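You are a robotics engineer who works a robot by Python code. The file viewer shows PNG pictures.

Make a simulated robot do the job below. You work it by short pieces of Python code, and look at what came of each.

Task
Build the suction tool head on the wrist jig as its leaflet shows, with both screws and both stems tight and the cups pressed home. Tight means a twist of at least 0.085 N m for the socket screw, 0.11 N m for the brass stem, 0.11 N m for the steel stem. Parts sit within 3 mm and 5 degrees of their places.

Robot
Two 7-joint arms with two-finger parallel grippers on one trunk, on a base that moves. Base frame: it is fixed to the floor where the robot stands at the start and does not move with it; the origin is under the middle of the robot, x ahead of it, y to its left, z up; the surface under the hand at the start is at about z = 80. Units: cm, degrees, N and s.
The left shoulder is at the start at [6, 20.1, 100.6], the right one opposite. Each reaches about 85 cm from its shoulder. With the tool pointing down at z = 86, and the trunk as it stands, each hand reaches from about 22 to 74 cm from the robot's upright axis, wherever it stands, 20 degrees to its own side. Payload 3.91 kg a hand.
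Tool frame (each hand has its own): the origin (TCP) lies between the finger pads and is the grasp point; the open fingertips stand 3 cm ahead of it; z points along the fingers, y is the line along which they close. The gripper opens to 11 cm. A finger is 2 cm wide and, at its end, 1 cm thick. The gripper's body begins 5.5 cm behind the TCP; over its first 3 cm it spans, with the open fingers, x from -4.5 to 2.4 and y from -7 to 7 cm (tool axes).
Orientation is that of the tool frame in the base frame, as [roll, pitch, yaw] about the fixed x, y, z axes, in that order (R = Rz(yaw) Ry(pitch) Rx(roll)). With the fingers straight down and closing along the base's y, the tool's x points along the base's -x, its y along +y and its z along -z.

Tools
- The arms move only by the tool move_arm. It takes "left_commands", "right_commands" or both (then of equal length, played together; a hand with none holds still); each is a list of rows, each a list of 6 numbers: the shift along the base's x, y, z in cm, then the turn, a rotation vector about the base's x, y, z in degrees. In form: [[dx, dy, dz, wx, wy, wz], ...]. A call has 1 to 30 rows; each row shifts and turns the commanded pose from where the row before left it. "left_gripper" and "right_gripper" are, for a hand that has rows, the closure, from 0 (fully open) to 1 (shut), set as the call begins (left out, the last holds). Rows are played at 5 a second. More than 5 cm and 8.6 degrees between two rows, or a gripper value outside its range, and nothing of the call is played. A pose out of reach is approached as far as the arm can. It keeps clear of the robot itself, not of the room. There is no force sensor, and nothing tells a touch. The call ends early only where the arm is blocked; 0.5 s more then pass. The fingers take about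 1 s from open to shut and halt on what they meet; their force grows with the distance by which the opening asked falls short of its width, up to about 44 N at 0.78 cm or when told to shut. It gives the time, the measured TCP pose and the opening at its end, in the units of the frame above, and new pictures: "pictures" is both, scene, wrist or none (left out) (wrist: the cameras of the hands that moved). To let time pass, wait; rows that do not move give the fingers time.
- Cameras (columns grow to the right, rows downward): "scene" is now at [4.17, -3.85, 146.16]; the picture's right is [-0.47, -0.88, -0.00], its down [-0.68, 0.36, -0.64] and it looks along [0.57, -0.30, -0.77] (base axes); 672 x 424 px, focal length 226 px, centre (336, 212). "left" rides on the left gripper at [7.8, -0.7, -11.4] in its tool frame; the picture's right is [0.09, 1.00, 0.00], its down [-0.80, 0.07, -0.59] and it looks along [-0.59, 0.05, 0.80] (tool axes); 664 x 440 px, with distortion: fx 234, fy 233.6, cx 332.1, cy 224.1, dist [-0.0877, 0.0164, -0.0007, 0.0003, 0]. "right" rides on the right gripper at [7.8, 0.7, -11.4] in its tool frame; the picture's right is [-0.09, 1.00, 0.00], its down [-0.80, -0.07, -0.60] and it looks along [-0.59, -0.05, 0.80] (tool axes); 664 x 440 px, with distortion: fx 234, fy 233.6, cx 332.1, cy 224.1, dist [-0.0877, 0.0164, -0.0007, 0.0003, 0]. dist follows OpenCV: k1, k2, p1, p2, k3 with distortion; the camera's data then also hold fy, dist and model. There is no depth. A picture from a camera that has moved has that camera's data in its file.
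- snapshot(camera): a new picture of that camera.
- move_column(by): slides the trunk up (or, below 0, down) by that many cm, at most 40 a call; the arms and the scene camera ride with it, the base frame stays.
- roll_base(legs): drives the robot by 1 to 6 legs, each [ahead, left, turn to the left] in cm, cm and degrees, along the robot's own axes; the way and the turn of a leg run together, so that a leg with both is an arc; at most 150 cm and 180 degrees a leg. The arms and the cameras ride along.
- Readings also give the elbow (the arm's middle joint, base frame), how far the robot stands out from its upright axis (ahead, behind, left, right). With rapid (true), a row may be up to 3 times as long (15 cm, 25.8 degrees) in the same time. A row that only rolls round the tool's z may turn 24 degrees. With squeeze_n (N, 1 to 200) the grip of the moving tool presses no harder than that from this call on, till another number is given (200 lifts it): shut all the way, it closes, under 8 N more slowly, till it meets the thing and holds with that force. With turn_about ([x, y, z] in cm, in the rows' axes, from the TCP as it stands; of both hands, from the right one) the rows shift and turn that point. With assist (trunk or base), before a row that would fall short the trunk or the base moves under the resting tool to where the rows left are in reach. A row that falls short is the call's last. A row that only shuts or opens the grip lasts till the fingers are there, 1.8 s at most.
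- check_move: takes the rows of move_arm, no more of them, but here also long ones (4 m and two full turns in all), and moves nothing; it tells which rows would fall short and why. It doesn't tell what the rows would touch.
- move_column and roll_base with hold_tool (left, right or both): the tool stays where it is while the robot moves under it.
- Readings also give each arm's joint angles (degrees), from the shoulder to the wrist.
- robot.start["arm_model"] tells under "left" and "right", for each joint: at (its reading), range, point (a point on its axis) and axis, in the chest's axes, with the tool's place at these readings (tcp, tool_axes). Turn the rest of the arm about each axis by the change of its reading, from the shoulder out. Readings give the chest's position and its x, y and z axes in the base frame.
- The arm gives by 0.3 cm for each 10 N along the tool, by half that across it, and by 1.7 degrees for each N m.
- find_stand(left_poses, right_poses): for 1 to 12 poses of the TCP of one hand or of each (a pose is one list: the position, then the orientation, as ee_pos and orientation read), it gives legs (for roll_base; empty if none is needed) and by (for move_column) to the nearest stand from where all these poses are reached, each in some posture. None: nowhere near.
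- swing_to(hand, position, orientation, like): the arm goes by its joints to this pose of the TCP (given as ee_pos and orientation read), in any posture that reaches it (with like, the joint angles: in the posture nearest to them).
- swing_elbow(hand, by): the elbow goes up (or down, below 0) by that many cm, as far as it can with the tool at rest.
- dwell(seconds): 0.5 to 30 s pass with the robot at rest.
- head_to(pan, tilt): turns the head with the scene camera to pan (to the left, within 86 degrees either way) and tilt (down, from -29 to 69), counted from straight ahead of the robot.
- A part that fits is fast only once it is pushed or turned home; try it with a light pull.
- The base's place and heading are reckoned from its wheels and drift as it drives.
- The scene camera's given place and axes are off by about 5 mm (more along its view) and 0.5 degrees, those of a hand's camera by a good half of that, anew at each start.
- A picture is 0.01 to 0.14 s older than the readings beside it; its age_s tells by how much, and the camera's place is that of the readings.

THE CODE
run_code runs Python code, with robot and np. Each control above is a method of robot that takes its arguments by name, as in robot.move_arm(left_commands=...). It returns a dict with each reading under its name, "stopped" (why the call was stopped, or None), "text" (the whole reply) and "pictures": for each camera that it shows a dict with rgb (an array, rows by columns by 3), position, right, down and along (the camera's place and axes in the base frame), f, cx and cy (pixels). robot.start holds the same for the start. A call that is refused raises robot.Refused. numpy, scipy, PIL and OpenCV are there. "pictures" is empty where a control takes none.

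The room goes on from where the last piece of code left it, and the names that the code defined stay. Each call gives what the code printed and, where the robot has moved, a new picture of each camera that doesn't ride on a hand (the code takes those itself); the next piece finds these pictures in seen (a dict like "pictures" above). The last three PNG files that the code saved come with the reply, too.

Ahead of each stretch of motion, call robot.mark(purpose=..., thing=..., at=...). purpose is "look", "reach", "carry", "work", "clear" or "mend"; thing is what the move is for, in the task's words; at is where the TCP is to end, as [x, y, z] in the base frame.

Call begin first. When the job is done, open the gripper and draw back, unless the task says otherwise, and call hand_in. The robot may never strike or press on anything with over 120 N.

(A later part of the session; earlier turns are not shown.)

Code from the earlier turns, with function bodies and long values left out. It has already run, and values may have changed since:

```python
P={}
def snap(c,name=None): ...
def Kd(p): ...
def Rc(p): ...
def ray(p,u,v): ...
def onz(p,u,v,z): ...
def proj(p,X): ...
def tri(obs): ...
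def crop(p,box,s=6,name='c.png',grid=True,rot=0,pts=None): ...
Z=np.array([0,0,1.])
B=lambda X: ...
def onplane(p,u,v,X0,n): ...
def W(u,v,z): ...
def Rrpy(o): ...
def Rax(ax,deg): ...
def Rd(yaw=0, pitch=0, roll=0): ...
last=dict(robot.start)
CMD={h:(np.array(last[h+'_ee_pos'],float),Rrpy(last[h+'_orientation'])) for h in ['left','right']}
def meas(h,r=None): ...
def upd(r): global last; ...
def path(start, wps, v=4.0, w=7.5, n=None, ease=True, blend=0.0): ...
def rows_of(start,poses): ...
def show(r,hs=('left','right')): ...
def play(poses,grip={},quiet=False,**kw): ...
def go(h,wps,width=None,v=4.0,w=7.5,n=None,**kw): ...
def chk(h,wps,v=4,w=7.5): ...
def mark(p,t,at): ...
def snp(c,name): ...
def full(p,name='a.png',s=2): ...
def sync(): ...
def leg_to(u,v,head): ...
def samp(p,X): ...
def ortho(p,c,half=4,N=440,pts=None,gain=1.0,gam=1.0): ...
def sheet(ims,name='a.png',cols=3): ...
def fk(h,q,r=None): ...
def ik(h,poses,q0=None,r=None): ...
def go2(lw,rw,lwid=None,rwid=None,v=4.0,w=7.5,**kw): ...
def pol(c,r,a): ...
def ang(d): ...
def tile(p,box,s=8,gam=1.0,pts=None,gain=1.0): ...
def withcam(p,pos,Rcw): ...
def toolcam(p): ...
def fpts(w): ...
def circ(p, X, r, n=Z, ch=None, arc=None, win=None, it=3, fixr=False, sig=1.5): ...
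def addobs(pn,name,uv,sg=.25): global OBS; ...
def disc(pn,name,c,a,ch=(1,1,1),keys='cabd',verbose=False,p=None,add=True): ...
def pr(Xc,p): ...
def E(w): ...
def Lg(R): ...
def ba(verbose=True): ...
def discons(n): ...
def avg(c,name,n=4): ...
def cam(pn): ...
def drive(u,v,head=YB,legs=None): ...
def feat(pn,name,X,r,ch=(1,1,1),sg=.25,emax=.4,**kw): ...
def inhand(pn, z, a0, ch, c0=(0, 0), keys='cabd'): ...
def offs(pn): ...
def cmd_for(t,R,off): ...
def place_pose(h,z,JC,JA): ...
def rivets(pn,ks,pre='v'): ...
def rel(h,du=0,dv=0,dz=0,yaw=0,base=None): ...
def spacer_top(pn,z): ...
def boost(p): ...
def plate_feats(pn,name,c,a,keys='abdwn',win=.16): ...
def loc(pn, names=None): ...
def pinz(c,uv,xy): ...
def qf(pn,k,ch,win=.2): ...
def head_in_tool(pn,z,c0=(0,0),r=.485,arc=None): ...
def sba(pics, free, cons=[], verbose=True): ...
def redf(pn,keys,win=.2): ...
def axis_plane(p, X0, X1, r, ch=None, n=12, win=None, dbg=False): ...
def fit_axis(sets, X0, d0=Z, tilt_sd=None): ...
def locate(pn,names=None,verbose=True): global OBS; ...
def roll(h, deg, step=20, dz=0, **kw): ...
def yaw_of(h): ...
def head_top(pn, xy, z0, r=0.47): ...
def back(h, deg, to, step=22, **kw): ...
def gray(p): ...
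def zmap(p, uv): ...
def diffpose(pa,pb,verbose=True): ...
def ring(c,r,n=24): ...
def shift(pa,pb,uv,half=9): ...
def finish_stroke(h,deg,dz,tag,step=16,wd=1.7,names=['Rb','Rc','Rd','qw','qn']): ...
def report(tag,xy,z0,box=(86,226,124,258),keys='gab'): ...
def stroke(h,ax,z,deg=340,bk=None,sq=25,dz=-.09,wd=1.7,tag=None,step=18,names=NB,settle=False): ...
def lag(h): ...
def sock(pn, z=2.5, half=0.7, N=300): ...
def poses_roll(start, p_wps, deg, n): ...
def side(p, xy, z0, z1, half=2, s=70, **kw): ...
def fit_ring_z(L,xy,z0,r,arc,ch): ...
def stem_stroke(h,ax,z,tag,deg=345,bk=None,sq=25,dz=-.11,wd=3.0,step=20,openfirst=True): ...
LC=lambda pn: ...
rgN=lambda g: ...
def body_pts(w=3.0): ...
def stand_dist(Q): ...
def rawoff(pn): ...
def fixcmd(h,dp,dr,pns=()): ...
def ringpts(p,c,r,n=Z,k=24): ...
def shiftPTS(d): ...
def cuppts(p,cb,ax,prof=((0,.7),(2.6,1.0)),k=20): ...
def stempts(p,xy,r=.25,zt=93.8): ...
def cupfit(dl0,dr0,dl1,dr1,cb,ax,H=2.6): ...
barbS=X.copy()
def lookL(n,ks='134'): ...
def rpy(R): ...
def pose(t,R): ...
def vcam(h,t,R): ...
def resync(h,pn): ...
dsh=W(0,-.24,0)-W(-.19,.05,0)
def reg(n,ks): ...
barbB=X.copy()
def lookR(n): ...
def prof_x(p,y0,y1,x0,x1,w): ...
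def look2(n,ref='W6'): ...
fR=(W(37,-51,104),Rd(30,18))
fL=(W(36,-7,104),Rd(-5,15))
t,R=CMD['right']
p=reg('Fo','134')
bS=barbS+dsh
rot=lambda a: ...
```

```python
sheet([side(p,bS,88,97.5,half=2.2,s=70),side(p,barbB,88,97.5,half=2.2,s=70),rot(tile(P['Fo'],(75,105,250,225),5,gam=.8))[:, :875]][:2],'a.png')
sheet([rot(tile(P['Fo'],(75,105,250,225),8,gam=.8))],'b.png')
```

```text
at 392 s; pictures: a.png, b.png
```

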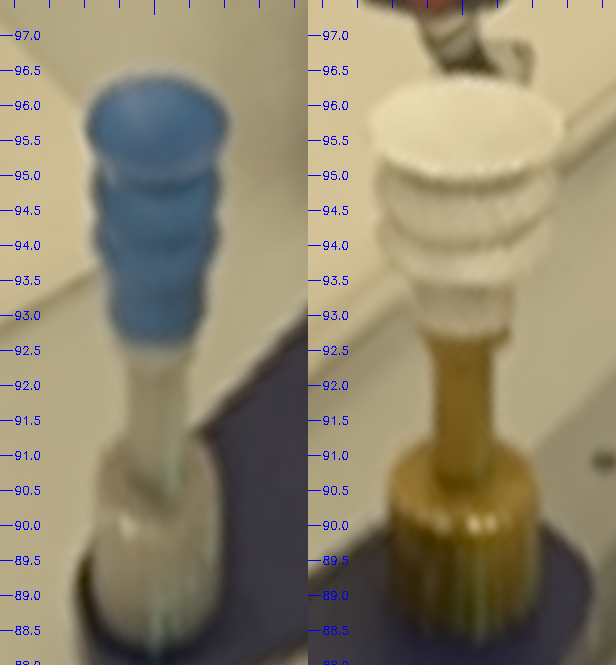

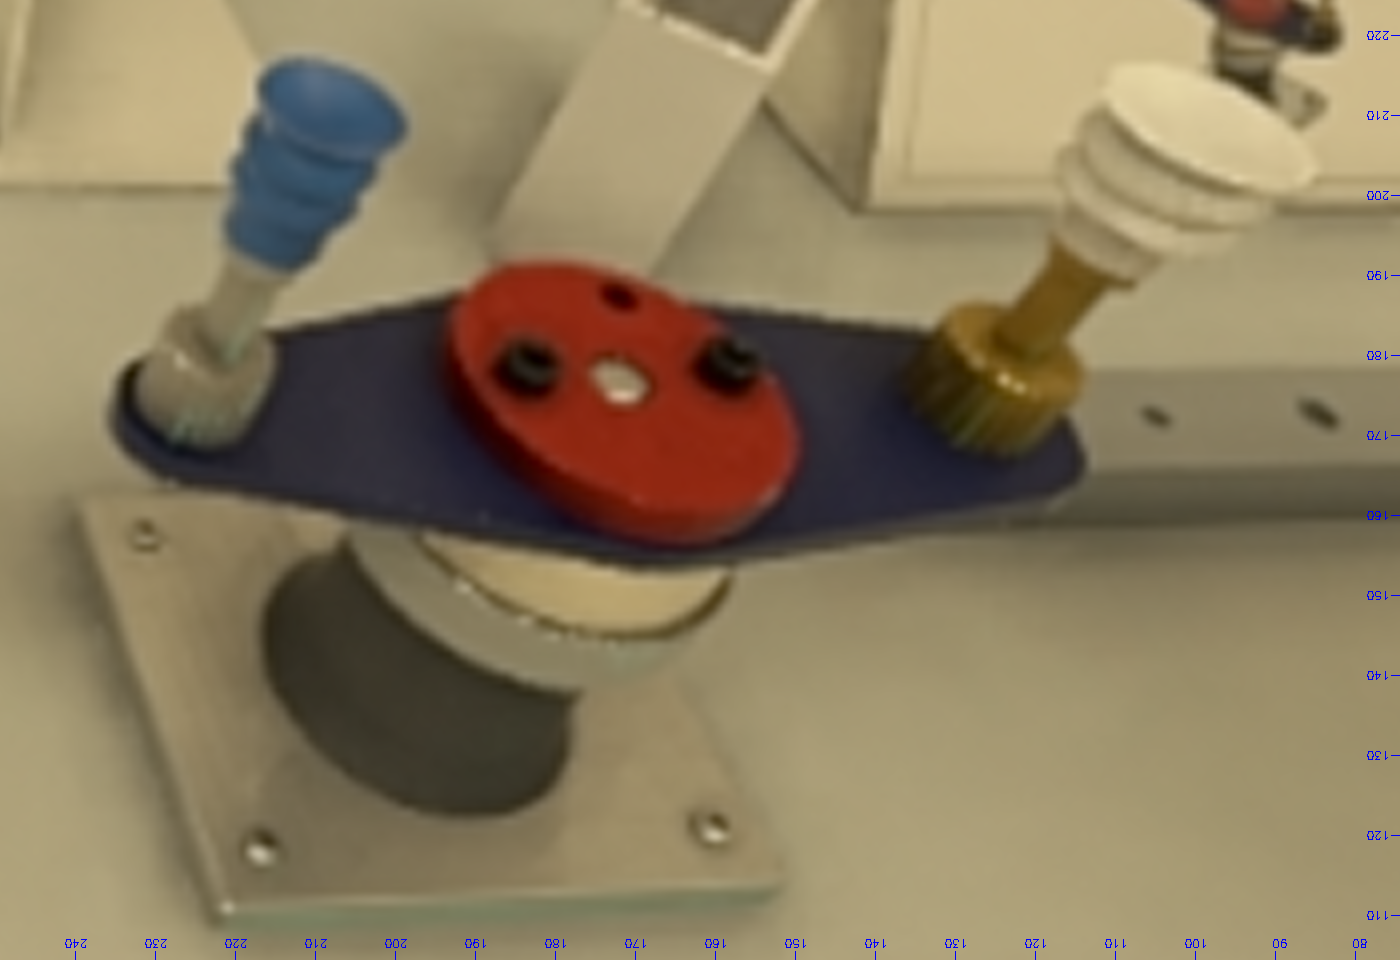

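Request:
hand_in()

```text
Handed in.
```

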